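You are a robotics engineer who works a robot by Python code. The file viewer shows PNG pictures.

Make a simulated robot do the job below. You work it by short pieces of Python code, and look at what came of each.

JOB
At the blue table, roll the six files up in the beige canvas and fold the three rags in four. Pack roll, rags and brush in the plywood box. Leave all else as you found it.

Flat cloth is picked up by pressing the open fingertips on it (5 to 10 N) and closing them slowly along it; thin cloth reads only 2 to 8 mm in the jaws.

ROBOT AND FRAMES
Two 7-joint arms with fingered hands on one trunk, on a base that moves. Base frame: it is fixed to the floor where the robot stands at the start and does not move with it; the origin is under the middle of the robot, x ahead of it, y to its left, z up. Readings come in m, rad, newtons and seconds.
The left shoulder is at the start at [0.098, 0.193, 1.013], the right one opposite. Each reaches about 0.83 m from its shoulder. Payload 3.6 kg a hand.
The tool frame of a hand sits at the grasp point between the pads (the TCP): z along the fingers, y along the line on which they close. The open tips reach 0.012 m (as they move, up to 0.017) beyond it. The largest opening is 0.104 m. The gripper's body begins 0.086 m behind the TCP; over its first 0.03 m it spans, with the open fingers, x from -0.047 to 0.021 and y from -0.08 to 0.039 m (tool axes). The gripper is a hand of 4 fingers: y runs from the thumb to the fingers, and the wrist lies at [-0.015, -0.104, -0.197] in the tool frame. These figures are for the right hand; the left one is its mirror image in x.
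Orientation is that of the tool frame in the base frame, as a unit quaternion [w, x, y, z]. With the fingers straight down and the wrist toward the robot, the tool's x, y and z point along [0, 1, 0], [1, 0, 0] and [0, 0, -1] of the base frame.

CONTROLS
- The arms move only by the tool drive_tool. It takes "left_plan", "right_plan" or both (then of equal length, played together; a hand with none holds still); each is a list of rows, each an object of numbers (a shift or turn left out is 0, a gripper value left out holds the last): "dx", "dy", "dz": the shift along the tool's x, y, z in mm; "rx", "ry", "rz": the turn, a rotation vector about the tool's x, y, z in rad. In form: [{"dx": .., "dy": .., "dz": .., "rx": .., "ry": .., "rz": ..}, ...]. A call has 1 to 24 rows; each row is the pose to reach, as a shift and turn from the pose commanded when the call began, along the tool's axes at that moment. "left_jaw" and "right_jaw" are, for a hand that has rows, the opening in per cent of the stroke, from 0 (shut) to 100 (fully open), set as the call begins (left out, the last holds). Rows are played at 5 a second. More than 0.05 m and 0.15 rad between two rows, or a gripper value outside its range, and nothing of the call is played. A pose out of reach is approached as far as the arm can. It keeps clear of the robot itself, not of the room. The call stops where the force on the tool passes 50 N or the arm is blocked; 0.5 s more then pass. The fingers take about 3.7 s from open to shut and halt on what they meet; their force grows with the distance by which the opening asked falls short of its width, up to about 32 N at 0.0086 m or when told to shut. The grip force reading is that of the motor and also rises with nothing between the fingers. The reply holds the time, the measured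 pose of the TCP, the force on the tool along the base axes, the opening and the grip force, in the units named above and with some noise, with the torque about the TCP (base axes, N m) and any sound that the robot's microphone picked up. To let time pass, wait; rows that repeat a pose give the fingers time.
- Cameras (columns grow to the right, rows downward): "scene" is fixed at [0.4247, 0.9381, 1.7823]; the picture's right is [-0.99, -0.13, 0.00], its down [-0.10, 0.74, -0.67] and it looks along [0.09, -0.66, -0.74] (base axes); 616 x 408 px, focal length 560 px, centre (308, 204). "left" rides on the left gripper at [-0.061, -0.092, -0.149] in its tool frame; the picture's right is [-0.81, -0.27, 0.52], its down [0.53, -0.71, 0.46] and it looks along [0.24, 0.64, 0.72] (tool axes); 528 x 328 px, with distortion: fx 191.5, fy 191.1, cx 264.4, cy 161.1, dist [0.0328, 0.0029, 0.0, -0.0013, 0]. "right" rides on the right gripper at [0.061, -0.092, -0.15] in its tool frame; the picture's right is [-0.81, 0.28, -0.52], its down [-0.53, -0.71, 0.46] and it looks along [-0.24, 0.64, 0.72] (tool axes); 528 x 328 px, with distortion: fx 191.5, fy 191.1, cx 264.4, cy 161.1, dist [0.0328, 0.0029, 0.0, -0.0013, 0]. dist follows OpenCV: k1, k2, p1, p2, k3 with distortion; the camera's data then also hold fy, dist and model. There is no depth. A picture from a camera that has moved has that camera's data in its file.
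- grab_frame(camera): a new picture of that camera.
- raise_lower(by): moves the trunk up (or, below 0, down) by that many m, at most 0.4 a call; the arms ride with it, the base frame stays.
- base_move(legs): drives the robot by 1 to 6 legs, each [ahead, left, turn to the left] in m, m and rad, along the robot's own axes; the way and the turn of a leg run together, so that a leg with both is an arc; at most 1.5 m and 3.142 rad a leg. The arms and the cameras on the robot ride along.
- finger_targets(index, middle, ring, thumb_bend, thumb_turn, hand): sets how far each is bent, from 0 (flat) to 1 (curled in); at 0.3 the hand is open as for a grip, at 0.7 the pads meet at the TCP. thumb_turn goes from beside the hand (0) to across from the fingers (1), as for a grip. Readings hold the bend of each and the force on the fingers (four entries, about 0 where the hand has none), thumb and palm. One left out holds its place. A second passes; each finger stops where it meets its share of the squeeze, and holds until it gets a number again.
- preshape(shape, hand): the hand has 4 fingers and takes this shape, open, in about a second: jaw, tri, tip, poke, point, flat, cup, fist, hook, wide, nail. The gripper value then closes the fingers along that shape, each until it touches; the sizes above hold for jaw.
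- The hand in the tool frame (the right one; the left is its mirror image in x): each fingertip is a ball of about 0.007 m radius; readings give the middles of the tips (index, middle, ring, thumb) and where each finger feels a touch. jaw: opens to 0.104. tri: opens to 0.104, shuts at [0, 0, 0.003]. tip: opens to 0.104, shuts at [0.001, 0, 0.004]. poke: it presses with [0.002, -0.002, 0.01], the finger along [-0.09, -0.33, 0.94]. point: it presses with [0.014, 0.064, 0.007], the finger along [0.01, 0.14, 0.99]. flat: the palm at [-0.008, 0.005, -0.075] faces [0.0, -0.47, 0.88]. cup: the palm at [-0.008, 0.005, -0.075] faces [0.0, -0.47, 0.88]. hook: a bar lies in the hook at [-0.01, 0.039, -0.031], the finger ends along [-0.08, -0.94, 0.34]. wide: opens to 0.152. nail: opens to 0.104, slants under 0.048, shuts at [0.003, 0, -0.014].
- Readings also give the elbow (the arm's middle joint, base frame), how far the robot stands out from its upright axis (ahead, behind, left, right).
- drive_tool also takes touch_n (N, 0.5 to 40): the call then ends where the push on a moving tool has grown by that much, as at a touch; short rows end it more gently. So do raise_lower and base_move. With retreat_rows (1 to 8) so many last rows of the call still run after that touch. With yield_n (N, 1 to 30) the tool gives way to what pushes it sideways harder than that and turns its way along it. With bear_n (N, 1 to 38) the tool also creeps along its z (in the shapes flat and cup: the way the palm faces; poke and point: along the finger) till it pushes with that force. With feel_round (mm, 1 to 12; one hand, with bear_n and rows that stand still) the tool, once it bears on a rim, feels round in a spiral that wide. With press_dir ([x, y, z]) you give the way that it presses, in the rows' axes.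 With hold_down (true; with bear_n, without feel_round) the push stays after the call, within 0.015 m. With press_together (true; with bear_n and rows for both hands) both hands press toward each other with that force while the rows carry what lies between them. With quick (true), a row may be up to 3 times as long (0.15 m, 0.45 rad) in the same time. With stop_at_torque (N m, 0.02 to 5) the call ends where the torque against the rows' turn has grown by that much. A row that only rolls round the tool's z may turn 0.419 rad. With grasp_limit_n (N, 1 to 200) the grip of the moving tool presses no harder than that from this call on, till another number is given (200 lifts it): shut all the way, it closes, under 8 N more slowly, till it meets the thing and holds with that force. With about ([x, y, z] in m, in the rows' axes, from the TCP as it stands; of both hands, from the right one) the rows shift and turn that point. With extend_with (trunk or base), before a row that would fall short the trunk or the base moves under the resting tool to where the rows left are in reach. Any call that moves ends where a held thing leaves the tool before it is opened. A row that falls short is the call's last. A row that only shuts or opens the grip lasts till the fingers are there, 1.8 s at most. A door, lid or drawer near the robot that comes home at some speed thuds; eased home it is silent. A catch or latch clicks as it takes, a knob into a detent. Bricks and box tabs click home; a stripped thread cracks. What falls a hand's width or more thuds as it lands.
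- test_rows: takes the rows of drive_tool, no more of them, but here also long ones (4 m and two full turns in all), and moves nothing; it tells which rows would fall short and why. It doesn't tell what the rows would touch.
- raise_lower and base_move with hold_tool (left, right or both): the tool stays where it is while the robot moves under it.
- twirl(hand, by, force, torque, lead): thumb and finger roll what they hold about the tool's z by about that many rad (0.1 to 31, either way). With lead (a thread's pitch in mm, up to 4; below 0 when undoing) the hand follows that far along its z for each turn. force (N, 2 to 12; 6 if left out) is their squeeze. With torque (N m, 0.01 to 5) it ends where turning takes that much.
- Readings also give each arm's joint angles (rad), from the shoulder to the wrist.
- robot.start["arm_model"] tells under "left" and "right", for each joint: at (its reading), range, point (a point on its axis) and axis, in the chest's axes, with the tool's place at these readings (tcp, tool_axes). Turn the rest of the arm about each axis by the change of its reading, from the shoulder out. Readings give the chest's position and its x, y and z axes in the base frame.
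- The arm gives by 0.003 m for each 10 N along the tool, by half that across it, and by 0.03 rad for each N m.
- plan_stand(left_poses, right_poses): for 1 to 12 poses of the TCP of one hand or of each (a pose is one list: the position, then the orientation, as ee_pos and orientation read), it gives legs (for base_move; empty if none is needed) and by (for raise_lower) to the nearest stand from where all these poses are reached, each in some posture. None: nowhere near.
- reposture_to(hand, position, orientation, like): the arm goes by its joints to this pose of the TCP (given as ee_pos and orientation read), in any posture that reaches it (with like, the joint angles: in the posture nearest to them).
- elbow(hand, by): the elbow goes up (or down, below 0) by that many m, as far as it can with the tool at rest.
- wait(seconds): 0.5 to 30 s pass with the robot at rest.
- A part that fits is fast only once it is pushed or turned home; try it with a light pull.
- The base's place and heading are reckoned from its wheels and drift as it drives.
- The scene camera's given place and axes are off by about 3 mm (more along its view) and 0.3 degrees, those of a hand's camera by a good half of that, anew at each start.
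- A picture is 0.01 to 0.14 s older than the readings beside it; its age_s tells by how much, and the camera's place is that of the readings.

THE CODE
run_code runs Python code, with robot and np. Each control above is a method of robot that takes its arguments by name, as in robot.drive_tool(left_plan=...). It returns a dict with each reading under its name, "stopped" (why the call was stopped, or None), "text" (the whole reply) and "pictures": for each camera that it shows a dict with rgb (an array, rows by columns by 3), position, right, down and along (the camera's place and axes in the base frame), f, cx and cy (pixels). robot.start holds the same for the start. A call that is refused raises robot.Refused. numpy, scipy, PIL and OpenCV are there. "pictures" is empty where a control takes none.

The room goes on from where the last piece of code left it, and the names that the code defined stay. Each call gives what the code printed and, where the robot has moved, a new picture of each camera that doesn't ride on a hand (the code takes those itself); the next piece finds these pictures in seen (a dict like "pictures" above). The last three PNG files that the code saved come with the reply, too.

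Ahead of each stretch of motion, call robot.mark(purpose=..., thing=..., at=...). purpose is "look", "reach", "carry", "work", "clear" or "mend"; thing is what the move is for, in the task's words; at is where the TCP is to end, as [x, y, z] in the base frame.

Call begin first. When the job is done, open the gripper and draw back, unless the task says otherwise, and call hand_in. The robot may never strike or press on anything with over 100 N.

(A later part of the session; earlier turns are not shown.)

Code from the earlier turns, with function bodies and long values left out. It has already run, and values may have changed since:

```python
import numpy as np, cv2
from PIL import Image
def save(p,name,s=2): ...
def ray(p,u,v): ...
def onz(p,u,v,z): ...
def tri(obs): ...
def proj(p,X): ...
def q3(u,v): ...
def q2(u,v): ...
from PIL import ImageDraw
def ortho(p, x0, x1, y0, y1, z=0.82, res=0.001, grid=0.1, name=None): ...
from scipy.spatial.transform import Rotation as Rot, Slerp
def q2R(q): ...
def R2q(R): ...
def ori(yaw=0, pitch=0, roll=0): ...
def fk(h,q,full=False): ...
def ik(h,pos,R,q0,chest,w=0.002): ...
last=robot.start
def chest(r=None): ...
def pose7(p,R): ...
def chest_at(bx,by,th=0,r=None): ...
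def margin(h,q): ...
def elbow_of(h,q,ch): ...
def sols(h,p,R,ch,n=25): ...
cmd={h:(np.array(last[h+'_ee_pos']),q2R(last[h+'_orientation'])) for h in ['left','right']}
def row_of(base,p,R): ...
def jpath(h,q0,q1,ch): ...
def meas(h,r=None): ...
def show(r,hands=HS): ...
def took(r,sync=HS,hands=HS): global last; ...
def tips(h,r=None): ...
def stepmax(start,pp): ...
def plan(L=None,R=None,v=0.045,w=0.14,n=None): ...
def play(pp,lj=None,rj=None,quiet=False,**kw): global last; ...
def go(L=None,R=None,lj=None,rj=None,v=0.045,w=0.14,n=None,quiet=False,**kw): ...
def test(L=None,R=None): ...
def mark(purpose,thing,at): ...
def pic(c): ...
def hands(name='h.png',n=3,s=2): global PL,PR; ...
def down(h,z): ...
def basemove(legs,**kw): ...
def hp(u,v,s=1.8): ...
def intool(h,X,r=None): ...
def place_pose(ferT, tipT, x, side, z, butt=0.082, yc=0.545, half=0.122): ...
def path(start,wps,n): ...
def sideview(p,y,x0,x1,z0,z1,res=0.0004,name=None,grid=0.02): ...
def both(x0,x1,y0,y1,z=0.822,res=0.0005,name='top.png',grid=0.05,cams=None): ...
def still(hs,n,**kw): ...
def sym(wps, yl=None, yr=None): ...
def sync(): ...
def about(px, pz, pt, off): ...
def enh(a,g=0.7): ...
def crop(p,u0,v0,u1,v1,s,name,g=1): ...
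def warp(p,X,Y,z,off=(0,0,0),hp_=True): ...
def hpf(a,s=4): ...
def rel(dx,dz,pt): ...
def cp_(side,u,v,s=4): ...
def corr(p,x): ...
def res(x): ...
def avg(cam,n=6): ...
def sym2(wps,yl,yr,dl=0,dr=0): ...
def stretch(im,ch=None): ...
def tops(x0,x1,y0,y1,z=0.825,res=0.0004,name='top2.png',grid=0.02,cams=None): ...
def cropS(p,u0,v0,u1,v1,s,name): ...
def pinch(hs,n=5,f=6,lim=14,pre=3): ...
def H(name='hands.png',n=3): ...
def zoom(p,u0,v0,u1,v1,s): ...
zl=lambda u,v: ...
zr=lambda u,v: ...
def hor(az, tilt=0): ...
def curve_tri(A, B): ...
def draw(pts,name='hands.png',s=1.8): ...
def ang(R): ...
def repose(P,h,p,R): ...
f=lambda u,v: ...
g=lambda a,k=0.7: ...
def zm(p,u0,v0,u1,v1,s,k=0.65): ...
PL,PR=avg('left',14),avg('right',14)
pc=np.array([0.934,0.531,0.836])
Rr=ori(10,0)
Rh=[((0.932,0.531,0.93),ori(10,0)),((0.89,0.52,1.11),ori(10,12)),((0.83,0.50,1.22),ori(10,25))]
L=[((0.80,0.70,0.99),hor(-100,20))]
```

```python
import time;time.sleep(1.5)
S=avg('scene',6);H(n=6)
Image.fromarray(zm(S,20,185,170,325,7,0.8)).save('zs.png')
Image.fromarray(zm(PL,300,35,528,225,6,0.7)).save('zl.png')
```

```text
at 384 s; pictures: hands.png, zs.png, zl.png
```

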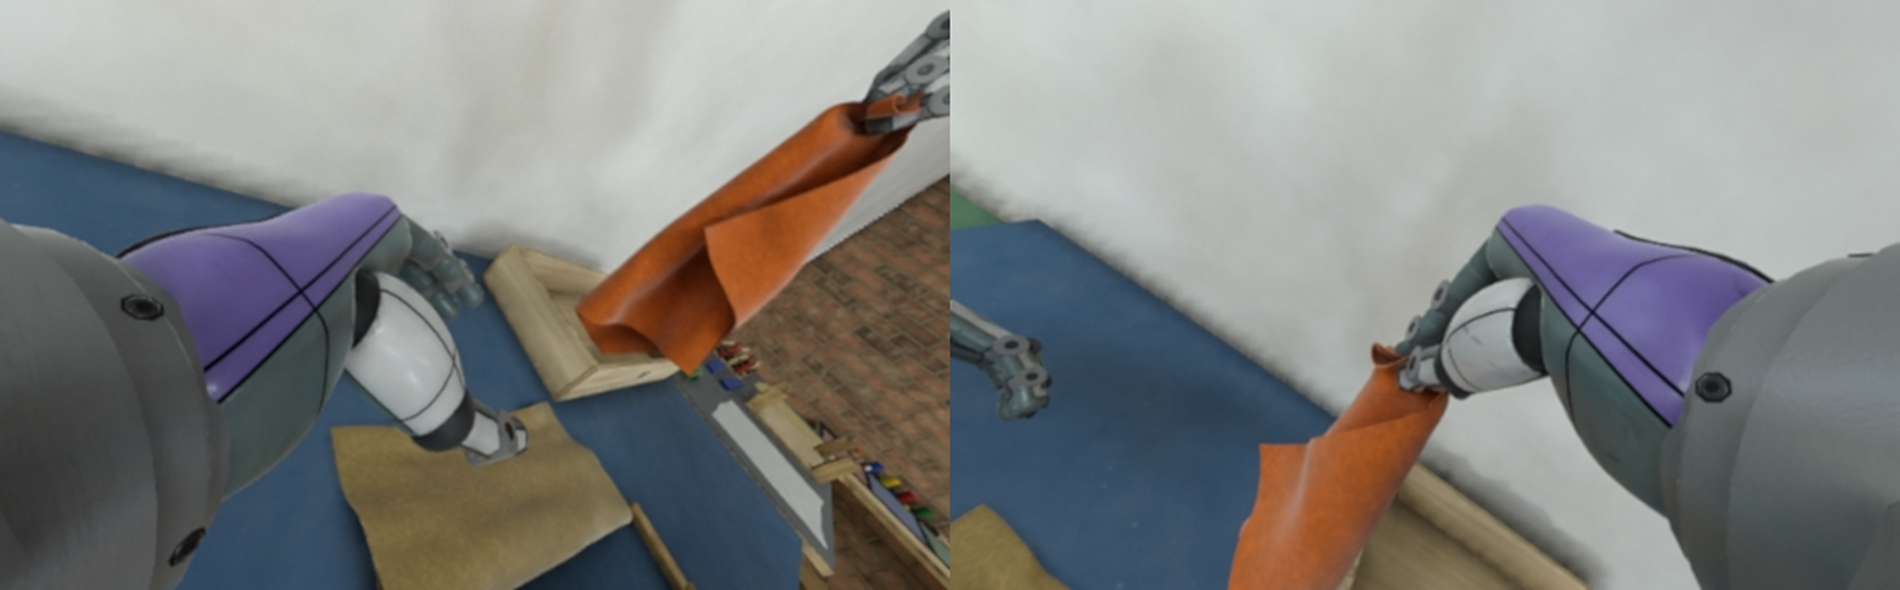

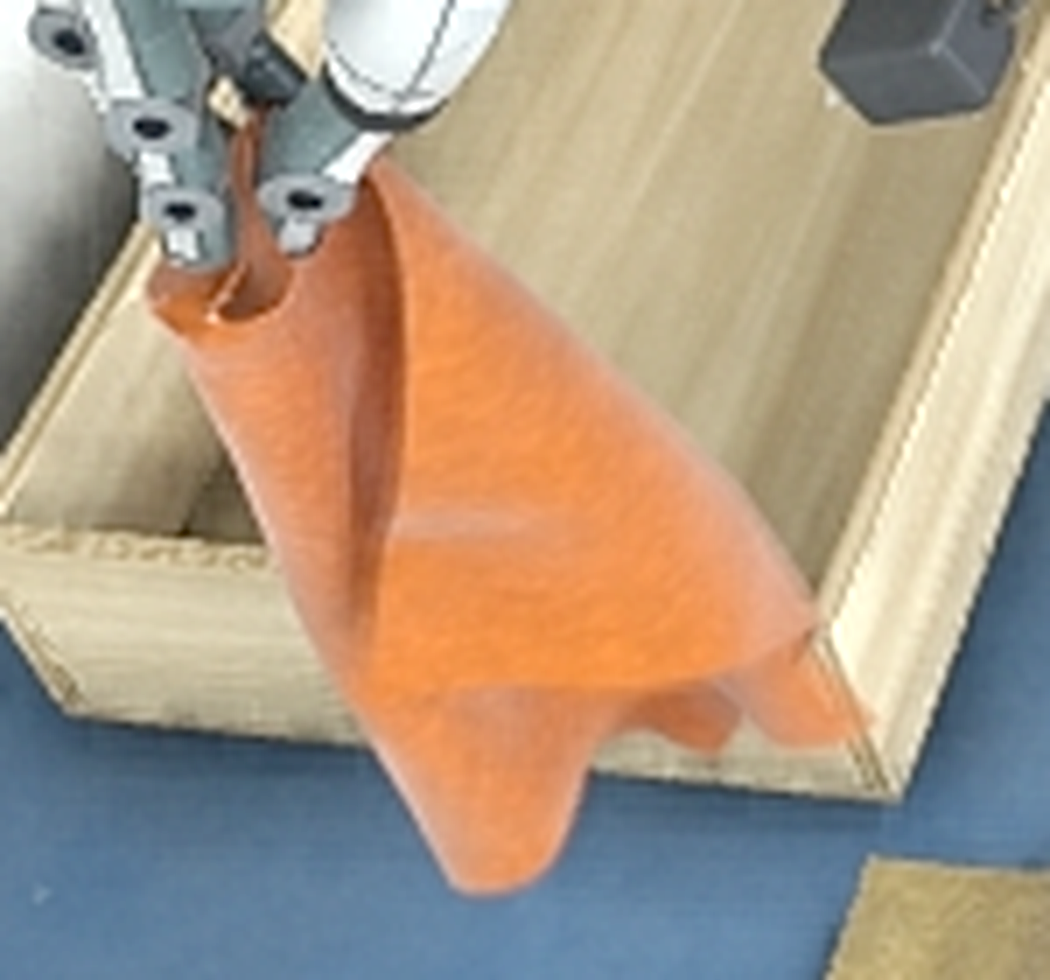

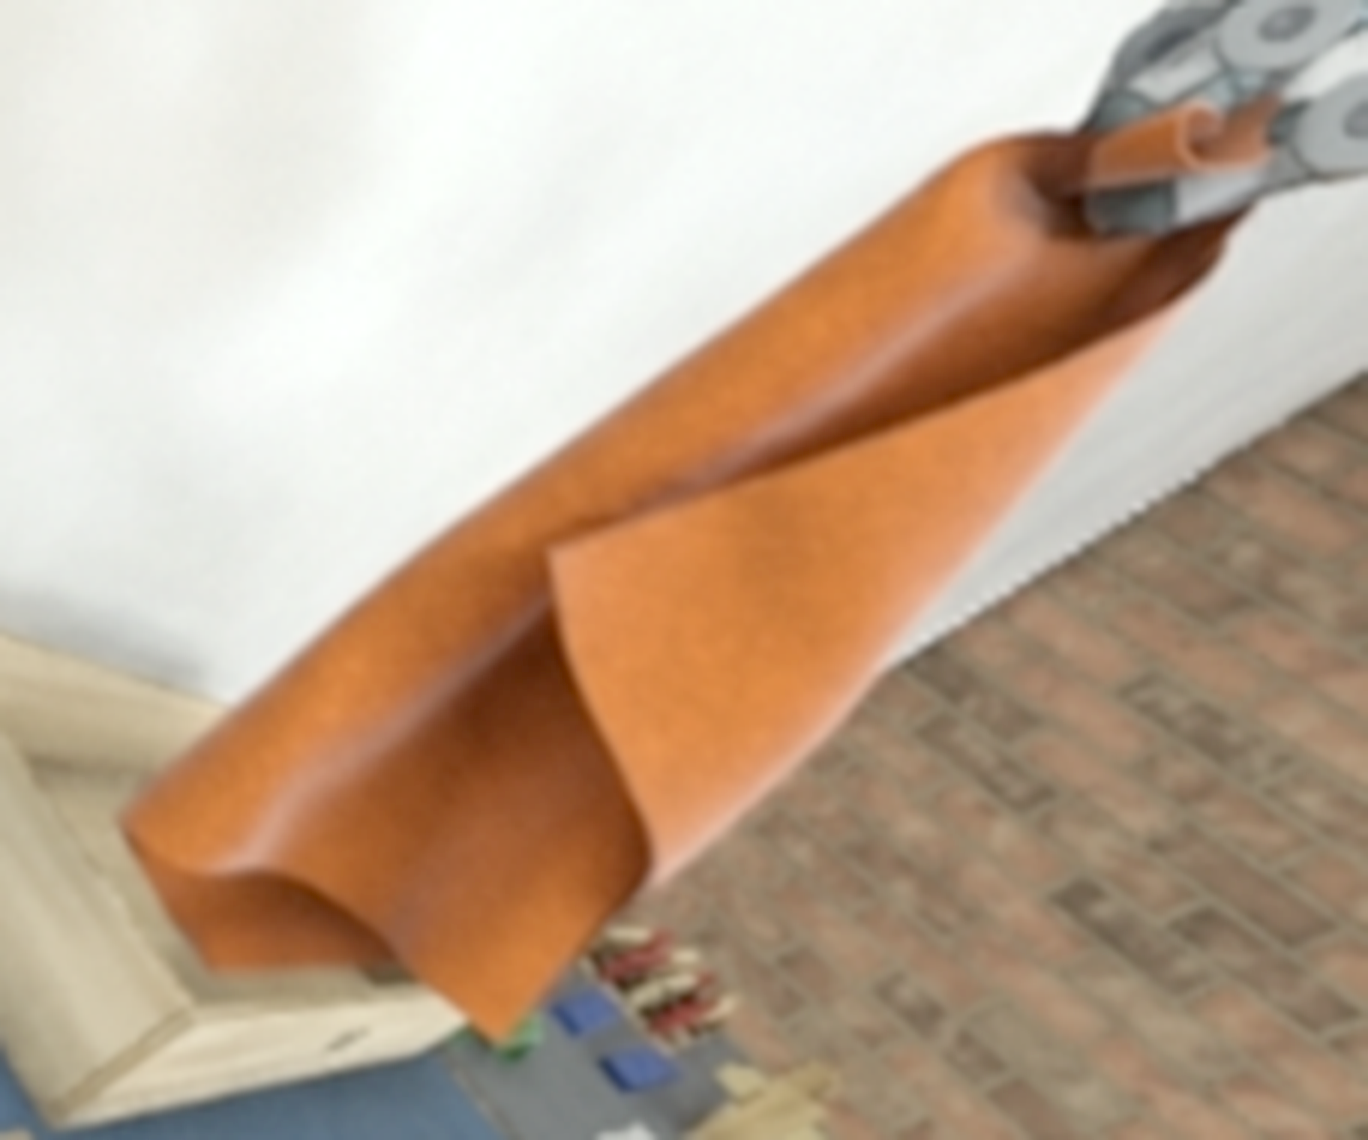

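```python
zl=lambda u,v:(PL,300+(u+.5)/6-.5,35+(v+.5)/6-.5)
zs=lambda u,v:(S,20+(u+.5)/7-.5,185+(v+.5)/7-.5)
P1,e=tri([zl(550,548),hp(1260,444)]);print('P1',P1,e,proj(S,P1[None])[0])
print('P1 with scene',tri([zl(550,548),hp(1260,444),zs(360,700)]))
print('P2',tri([zl(500,1045),zs(875,720)]),'P3',tri([zl(215,970),zs(715,752)]))
print('upper edge');curve_tri([(707,228),(760,208),(820,187),(880,160),(903,143)],[(1285,444),(1310,441),(1350,428),(1400,417)])
print('lower edge');curve_tri([(707,228),(710,255),(725,290),(737,322)],[(1259,465),(1256,490),(1248,518)])
print(meas('right')[0])
```

```text
P1 [0.8294 0.5404 1.1011] [0.0028, 0.0028] [[ 65.0861 288.7634]]
P1 with scene (array([0.8272, 0.5372, 1.102 ]), [0.0055, 0.0027, 0.0057])
P2 (array([0.7591, 0.4653, 1.0067]), [0.0016, 0.0016]) P3 (array([0.824 , 0.4414, 0.9435]), [0.0025, 0.0025])
upper edge
(1285, 444) [707. 228.] [0.8344 0.5272 1.1031] [0.0006, 0.0006]
(1310, 441) [736. 217.] [0.8314 0.5162 1.1209] [0.0, 0.0]
(1350, 428) [828. 183.] [0.8143 0.5066 1.1674] [0.0, 0.0]
(1400, 417) [884. 157.] [0.8109 0.4925 1.196 ] [0.0, 0.0]
lower edge
(1259, 465) [709. 249.] [0.8199 0.5321 1.0941] [0.0, 0.0]
(1256, 490) [714. 264.] [0.8108 0.5245 1.0884] [0.0, 0.0]
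(1248, 518) [721. 281.] [0.7997 0.5187 1.0833] [0.0, 0.0]
[0.8325 0.5007 1.2164]
at 384 s; pictures: none, as the robot has not moved
```

```python
S=avg('scene',8);PL,PR=avg('left',8),avg('right',8)
im=Image.fromarray(zm(S,20,185,170,325,7,0.8));dr=ImageDraw.Draw(im)
for name,q in dict(P1=(550,548),F=(652,870),P2=(500,1045),M=(390,940),G=(130,820),P3=(215,970)).items():
    o,d=ray(*zl(*q));d=d/np.linalg.norm(d)
    ts=np.arange(0.26,0.50,0.02);pts=o+ts[:,None]*d;uv,_=proj(S,pts);uv=(uv-[20,185]+.5)*7
    dr.line([tuple(x) for x in uv],fill=(0,255,255),width=1)
    for x,p in zip(uv,pts): dr.ellipse([x[0]-2,x[1]-2,x[0]+2,x[1]+2],fill=(0,0,255));dr.text(tuple(x),'%s %.2f'%(name,p[1]),fill=(0,0,0))
im.save('zs.png')
Image.fromarray(zm(PR,130,170,300,328,6,0.7)).save('zr.png')
```

```text
at 384 s; pictures: zs.png, zr.png
```

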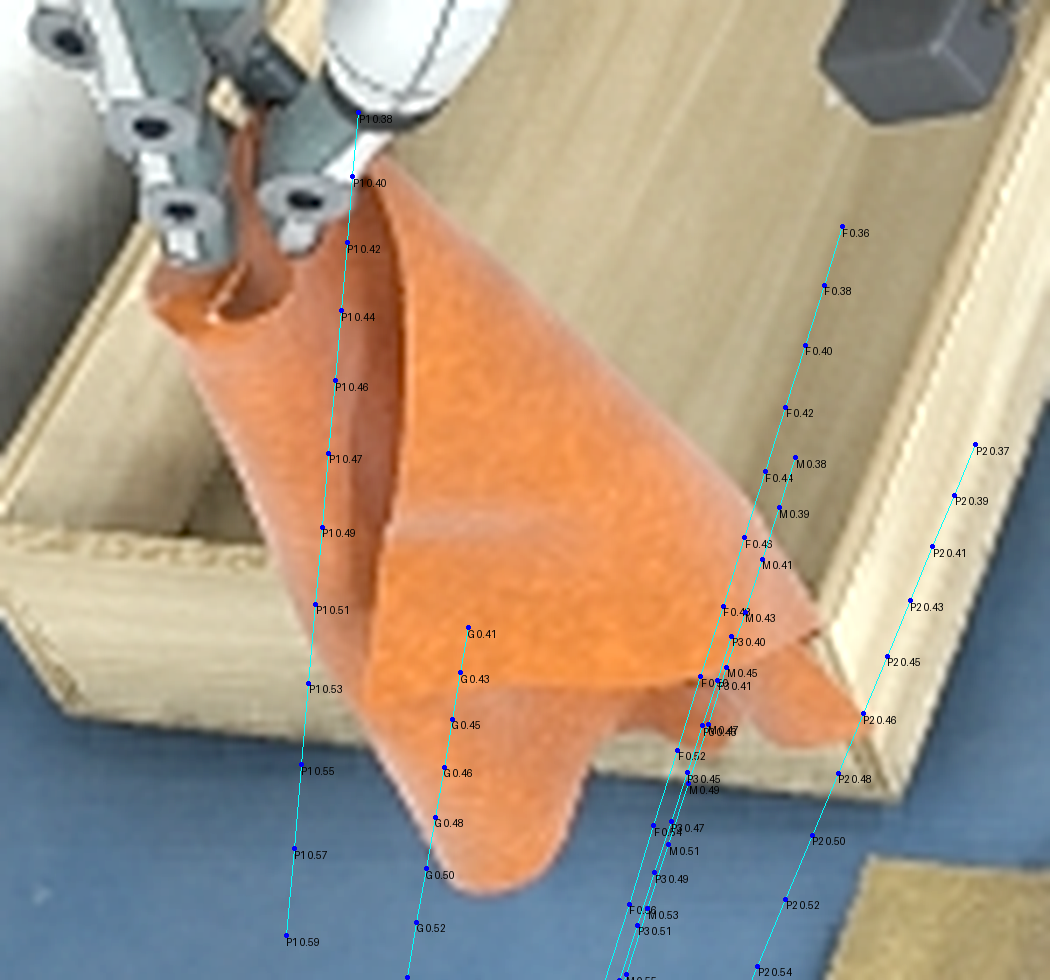

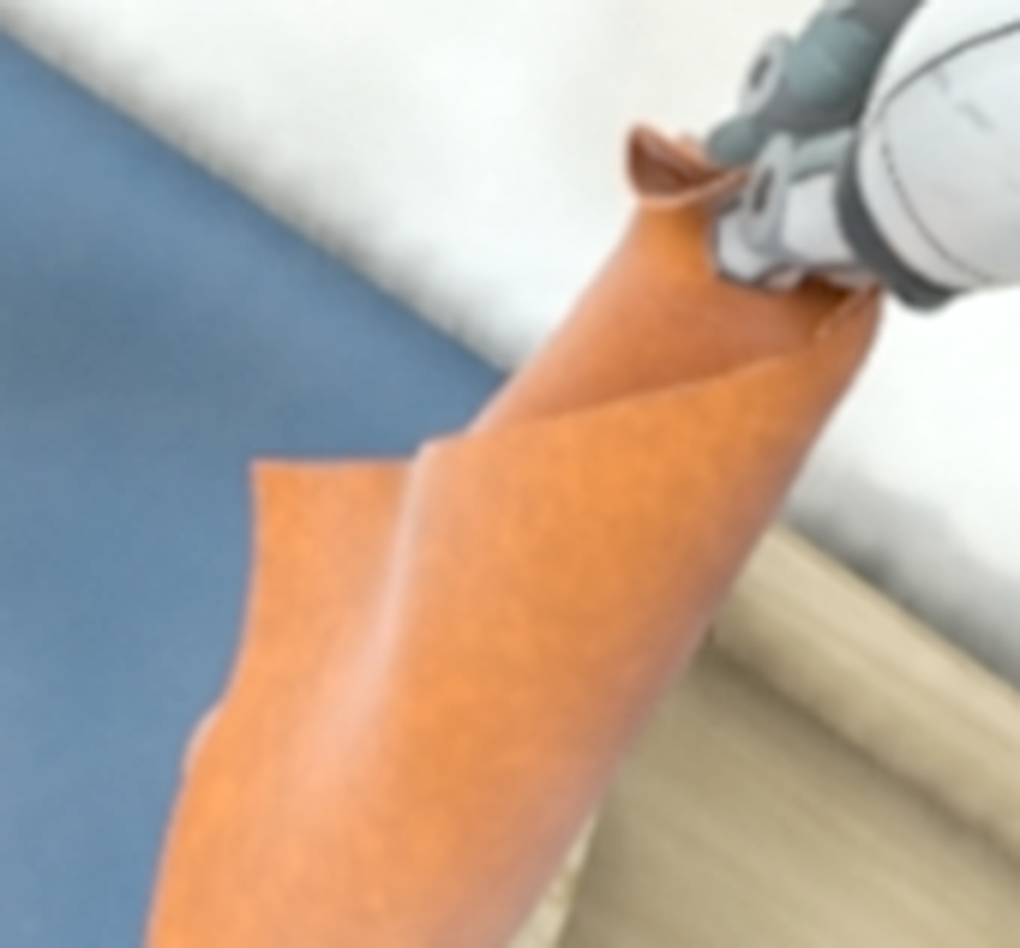

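```python
pR=cmd['right'][0].copy()
P1n=pR+Rot.from_euler('z',35,degrees=True).apply(P1-pR)
Rl=hor(-105,24);pl=P1n+[0,0,0.012]-0.05*Rl[:,2]
L=[(pl,Rl)];Rh=[(pR,ori(45,25))]
test(L=L,R=Rh);print(P1n,pl)
mark('reach','orange rag',P1n)
r=go(L=L,R=Rh,lj=40,w=0.07)
time.sleep(2);H(n=5)
```

```text
every row is in reach
[0.8072 0.5314 1.1011] [0.819  0.5755 1.1334]
t 386.8 stopped: None
  left [0.8187 0.575  1.1337] ypr [-15.    0.1 -66.2] F [0.6, -0.3, 0.8] w 0.0414 gf 0.1 ff [0.0, 0.0, 0.0, 0.0, 0.0, 0.1] q [ 1.72  0.67 -0.77  1.61  1.73 -0.96  0.87]
  right [0.833  0.5008 1.2167] ypr [44.6 25.2  0.2] F [-0.2, 0.0, -0.6] w 0.0 gf 28.0 ff [0.0, 0.0, 0.0, 0.0, 0.0, 0.0] q [ 2.01  0.54 -0.66  1.61  1.3  -1.36  0.14]
   left joints allow a turn about the tool's z of: [1.745, -1.92] | right joints allow a turn about the tool's z of: [2.793, -1.396] | stops so far: 1
at 388 s; pictures: scene, hands.png
```

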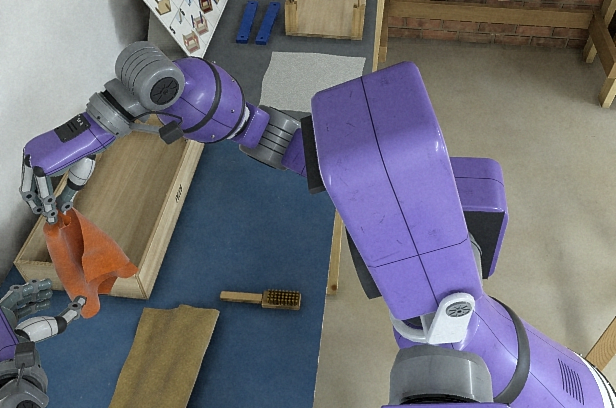

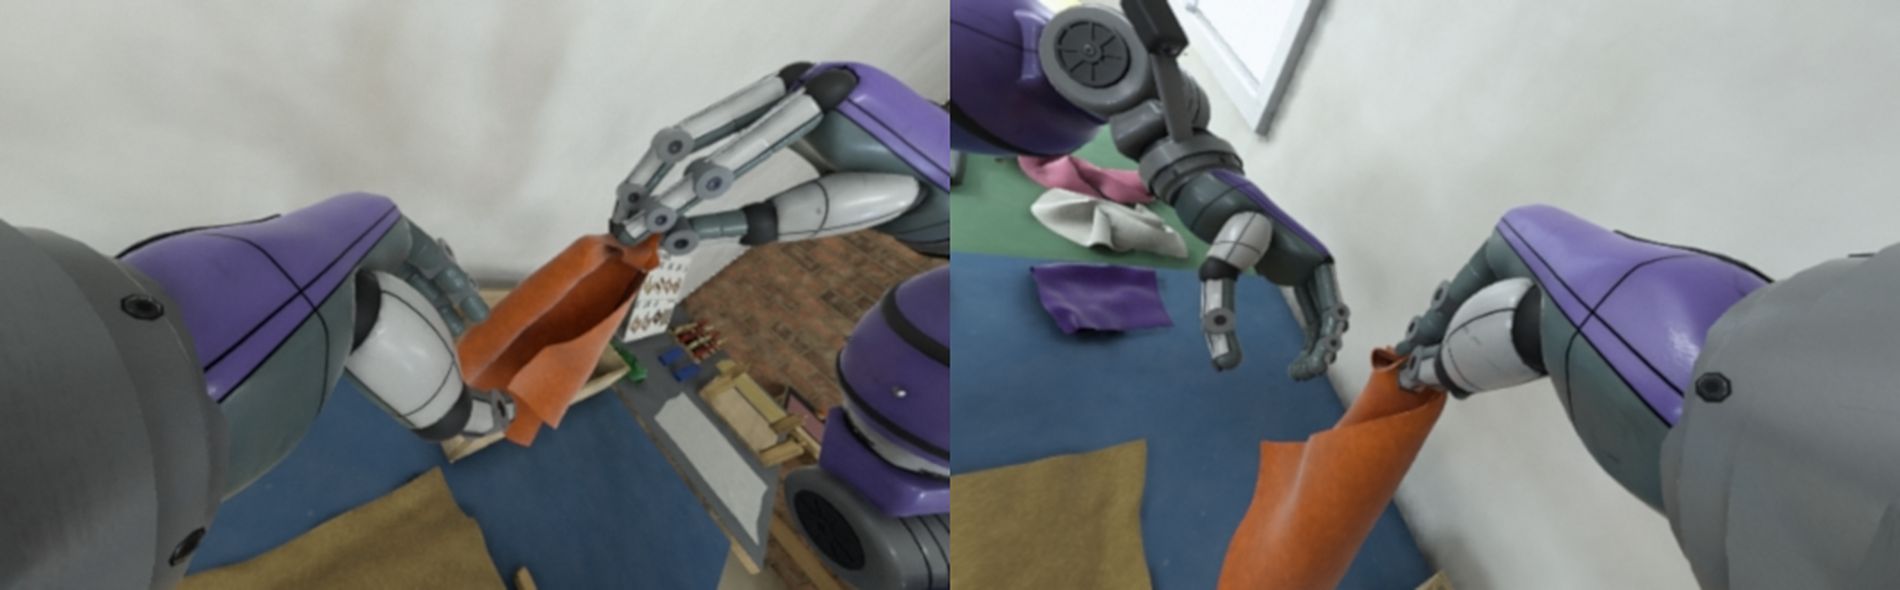

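```python
PL,PR=avg('left',8),avg('right',8)
Image.fromarray(zm(PL,245,120,385,255,8,0.7)).save('zl.png')
P1,e=tri([hp(507,388),hp(1261,441)]);print(P1,e)
print('upper');curve_tri([(507,388),(530,364),(548,348),(580,338),(610,315),(640,285)],[(1280,442),(1305,442),(1314,435),(1350,425),(1400,413)])
print('lower');curve_tri([(507,388),(522,403),(540,416),(556,428)],[(1259,460),(1256,485),(1250,508),(1238,530)])
```

```text
[0.8078 0.5329 1.1012] [0.0001, 0.0001]
upper
(1280, 442) [523. 371.] [0.8115 0.5237 1.1126] [0.0, 0.0]
(1305, 442) [546. 350.] [0.8151 0.512  1.1291] [0.0, 0.0]
(1314, 435) [572. 340.] [0.8095 0.5074 1.1464] [0.0, 0.0]
(1350, 425) [614. 311.] [0.8094 0.495  1.1746] [0.0001, 0.0001]
(1400, 413) [640. 285.] [0.816  0.4831 1.1964] [0.0033, 0.0033]
lower
(1259, 460) [512. 393.] [0.8061 0.5242 1.0952] [0.0, 0.0]
(1256, 485) [517. 398.] [0.8037 0.5131 1.0876] [0.0, 0.0]
(1250, 508) [524. 404.] [0.7994 0.5038 1.0824] [0.0, 0.0]
(1238, 530) [536. 413.] [0.7908 0.4961 1.0815] [0.0, 0.0]
at 388 s; pictures: zl.png
```

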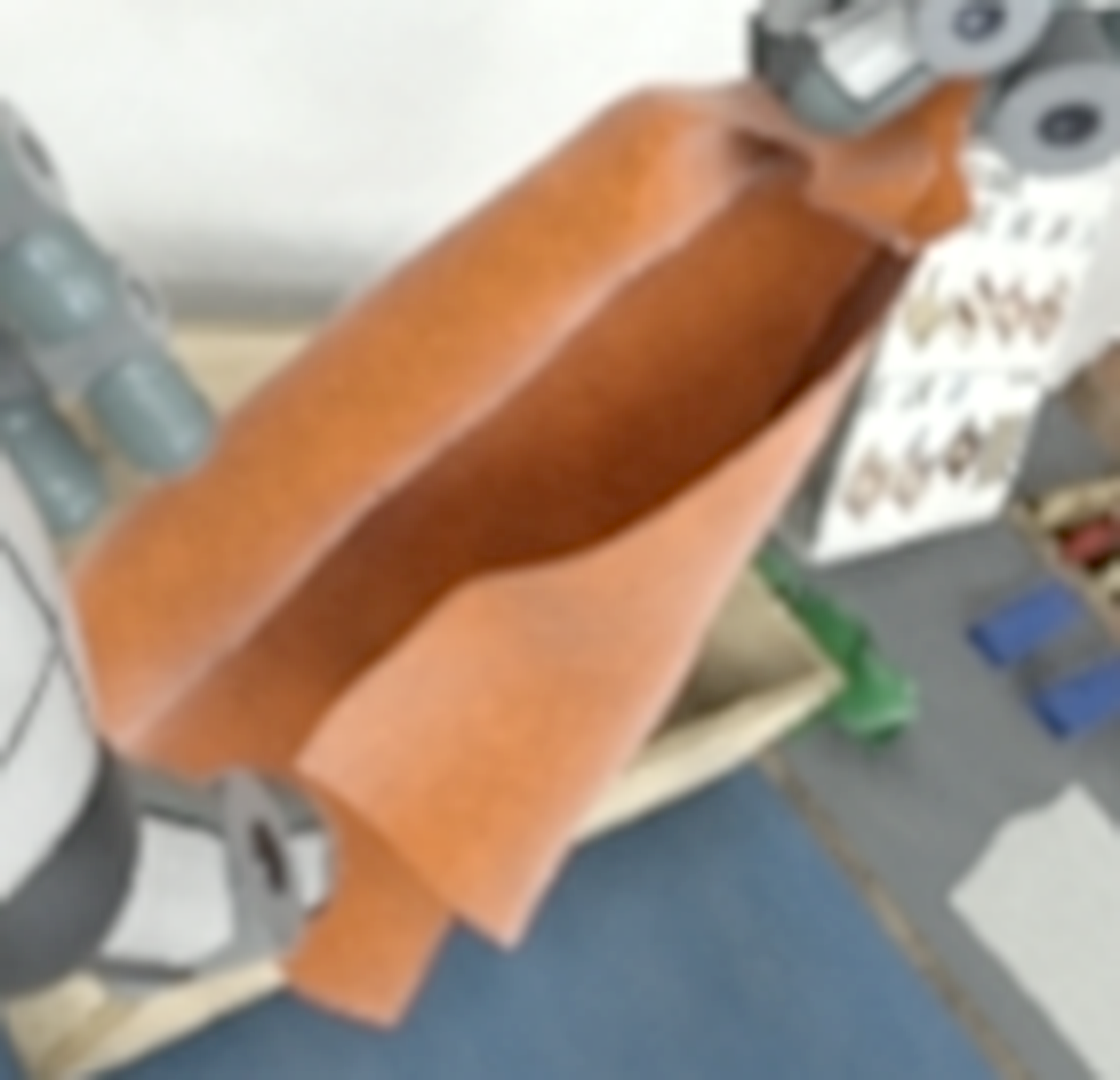

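```python
Rg=hor(-100,32);pg=np.array([0.809,0.509,1.1105])
mark('reach','orange rag',pg)
r=go(L=[(pg-0.04*Rg[:,2],Rg),(pg,Rg)],lj=24,v=0.016)
H('h1.png')
r=still(['left'],5,lj=0,grasp_limit_n=28)
print(last['left_fingertips']);H()
```

```text
t 390.0 stopped: None
  left [0.808  0.5082 1.11  ] ypr [-10.3   0.4 -58.2] F [0.9, 0.6, 0.3] w 0.0226 gf 0.1 ff [0.0, 0.0, 0.0, 0.0, 0.0, 0.0] q [ 1.8   0.58 -0.93  1.74  1.36 -0.93  1.22]
   left joints allow a turn about the tool's z of: [2.094, -2.094] | stops so far: 1
t 393.2 stopped: None
  left [0.8081 0.5086 1.1101] ypr [-10.1   0.4 -58.1] F [0.8, 0.7, 0.4] w 0.0 gf 27.6 ff [0.1, 0.0, 0.0, 0.0, 0.0, 0.1] q [ 1.8   0.58 -0.93  1.74  1.36 -0.93  1.21]
   left joints allow a turn about the tool's z of: [2.094, -2.094] | stops so far: 1
[[-0.0071, 0.0014, 0.004], [0.0114, 0.0012, 0.0037], [0.0282, -0.0003, 0.0007], [0.0027, -0.0043, 0.0029]]
at 394 s; pictures: scene, h1.png, hands.png
```

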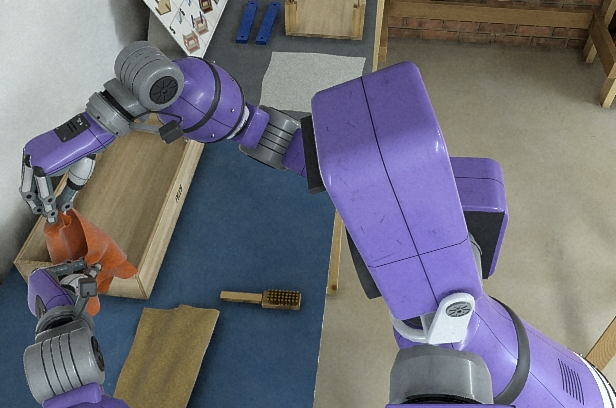

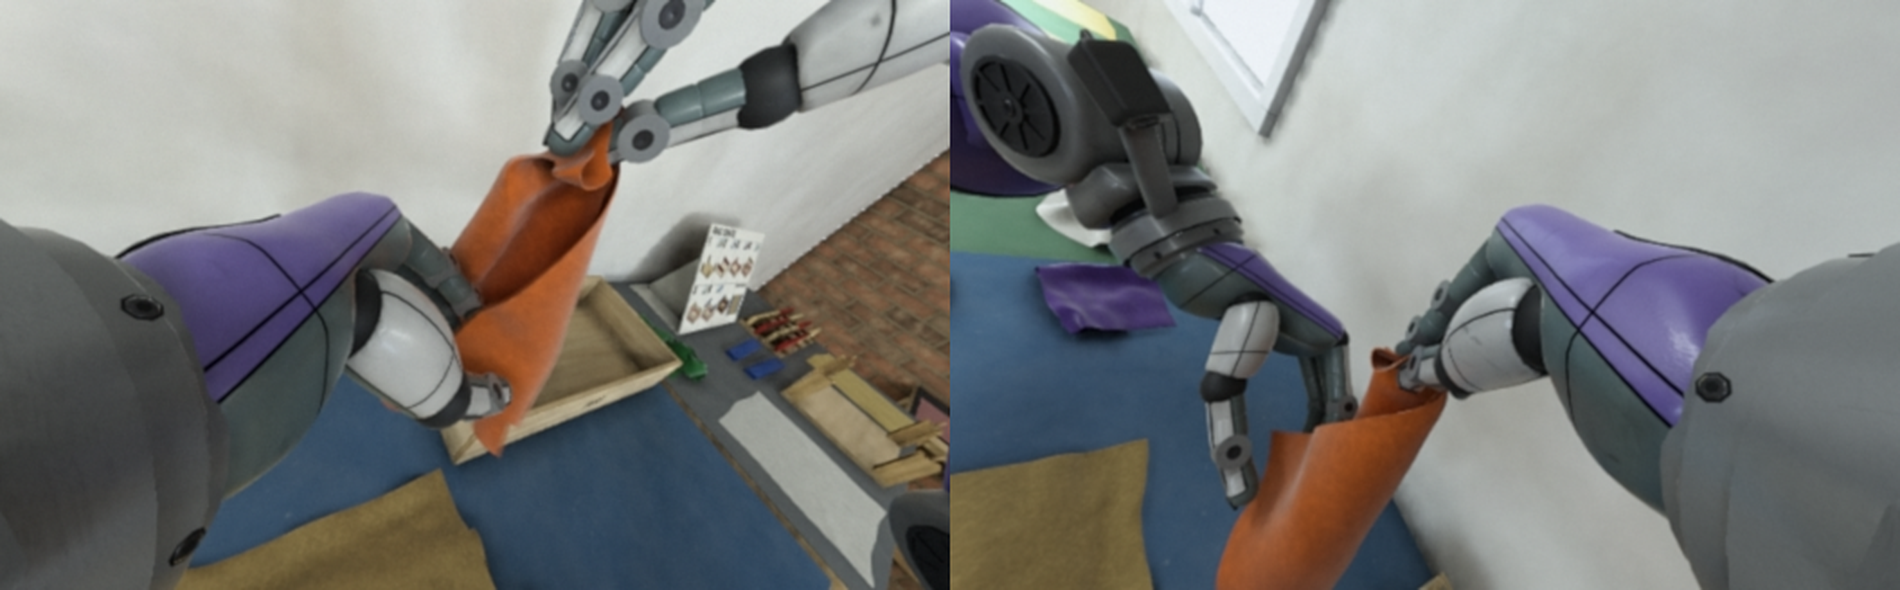

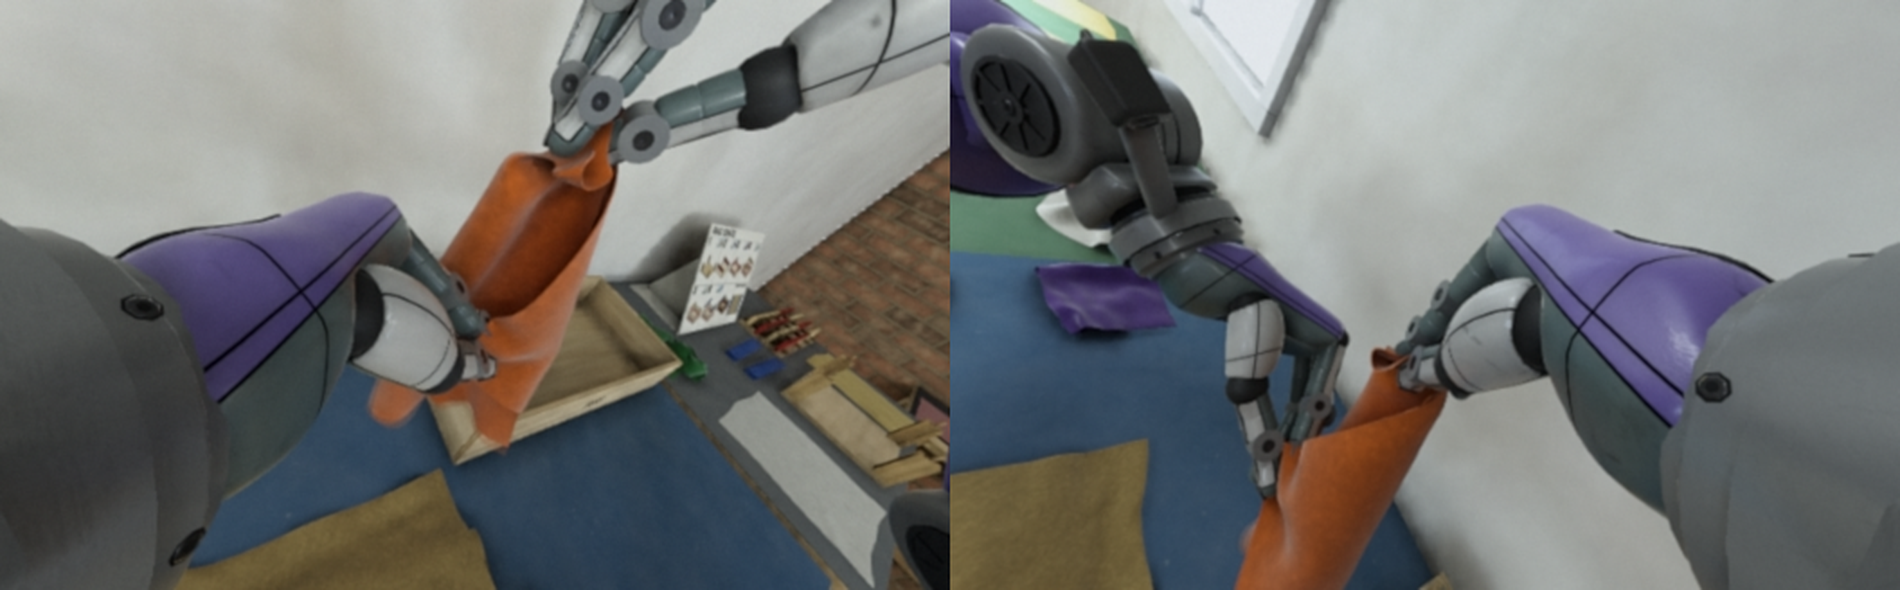

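```python
L=[((0.81,0.553,1.17),ori(-5,10,-35)),((0.80,0.555,1.235),ori(0,20,-15))]
Rh=[((0.822,0.45,1.185),ori(22,15,28)),((0.81,0.465,1.168),ori(10,5,52))]
R2=[((0.805,0.43,1.12),ori(10,3,58)),((0.80,0.385,1.05),ori(10,0,68))]
test(L=L+[L[-1]]*2,R=Rh+R2)
pp=plan(L,Rh,w=0.1);print([round(float(np.linalg.norm(a[0]-b[0])),3) for a,b in zip(pp['left'],pp['right'])])
mark('work','orange rag',L[-1][0])
r=play(pp)
H('h1.png')
```

```text
every row is in reach
[0.104, 0.098, 0.095, 0.098, 0.102, 0.105, 0.104, 0.104, 0.106, 0.108, 0.11, 0.112, 0.113]
t 399.7 stopped: None
  left [0.7988 0.5535 1.2344] ypr [ -0.1  20.  -15. ] F [0.1, -0.8, -1.0] w 0.0 gf 28.0 ff [0.1, 0.0, 0.0, 0.1, 0.0, 0.0] q [ 2.4   0.46 -1.14  1.78  1.05 -1.55  1.29]
  right [0.8108 0.4651 1.1688] ypr [10.   5.2 52.1] F [-0.1, 1.3, 0.6] w 0.0 gf 28.1 ff [0.1, 0.0, 0.1, 0.0, 0.0, 0.0] q [ 1.7   0.68 -0.46  1.68  1.49 -1.31  0.87]
   left joints allow a turn about the tool's z of: [2.443, -1.92] | right joints allow a turn about the tool's z of: [2.094, -1.92] | stops so far: 1
at 401 s; pictures: scene, h1.png
```

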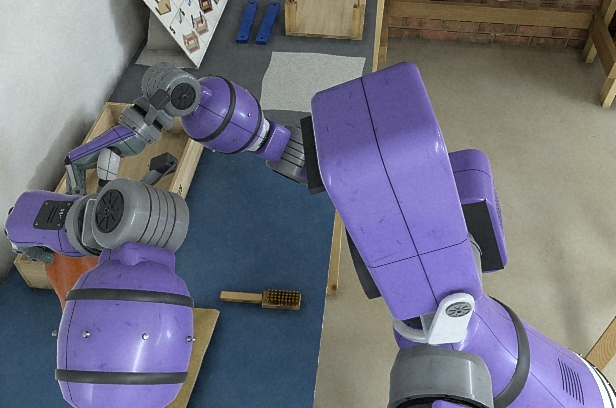

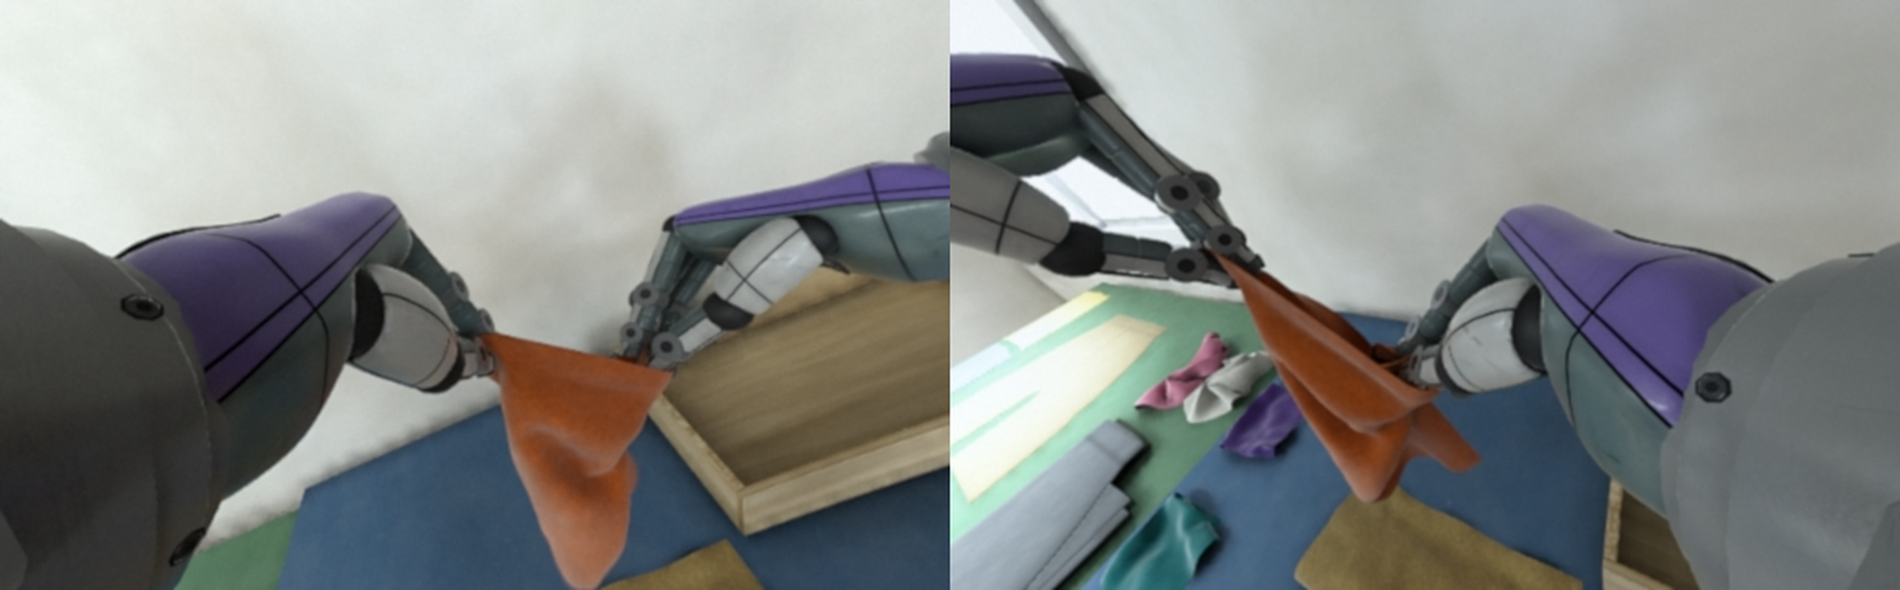

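```python
mark('reach','orange rag',R2[-1][0])
r=go(R=[((0.808,0.472,1.158),ori(10,5,54))],n=4,rj=45,quiet=True)
r=go(R=R2,v=0.035)
time.sleep(2.3)
H(n=5)
```

```text
t 403.7 stopped: None
  right [0.8003 0.3845 1.0498] ypr [ 9.8 -0.  68.4] F [-0.3, 0.3, -0.3] w 0.0477 gf 0.1 ff [0.1, 0.0, 0.1, 0.0, 0.1, 0.0] q [ 1.21  0.79 -0.22  1.61  1.8  -1.17  0.56]
   right joints allow a turn about the tool's z of: [2.094, -1.571] | stops so far: 1
at 407 s; pictures: scene, hands.png
```

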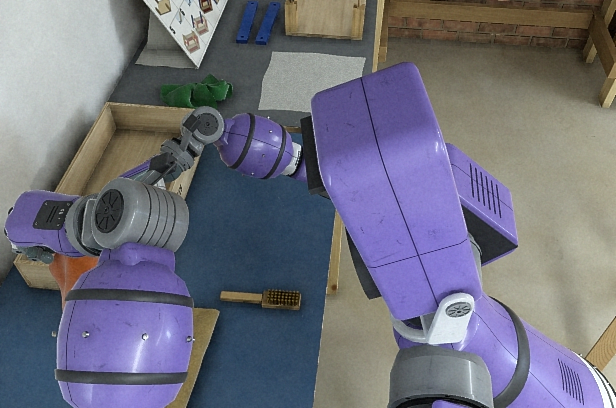

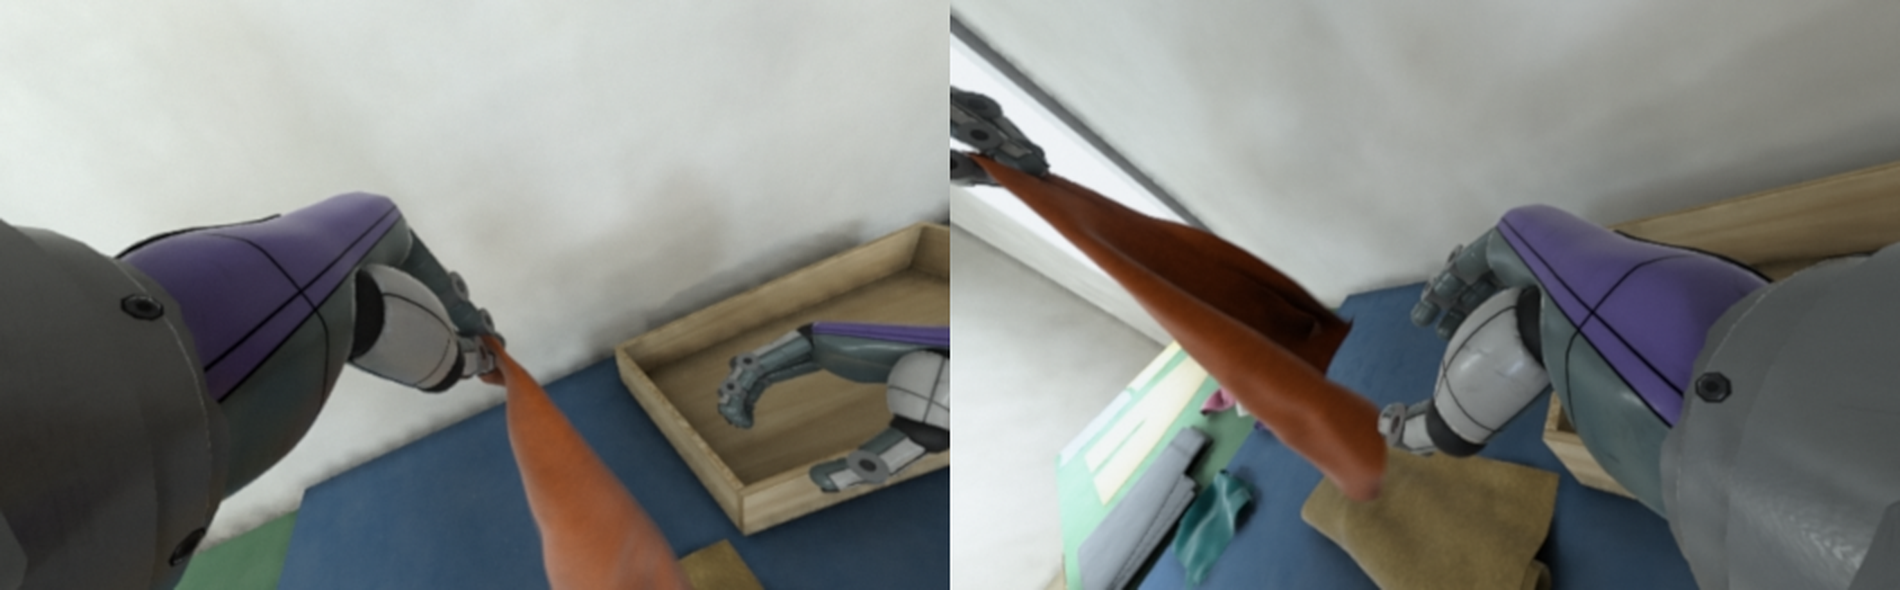

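```python
time.sleep(2.3)
PL,PR=avg('left',6),avg('right',8);S=avg('scene',4)
Image.fromarray(zm(PR,0,70,260,295,6,0.45)).save('zr.png')
Image.fromarray(zm(PL,240,170,400,328,6,0.7)).save('zl.png')
```

```text
at 410 s; pictures: zr.png, zl.png
```

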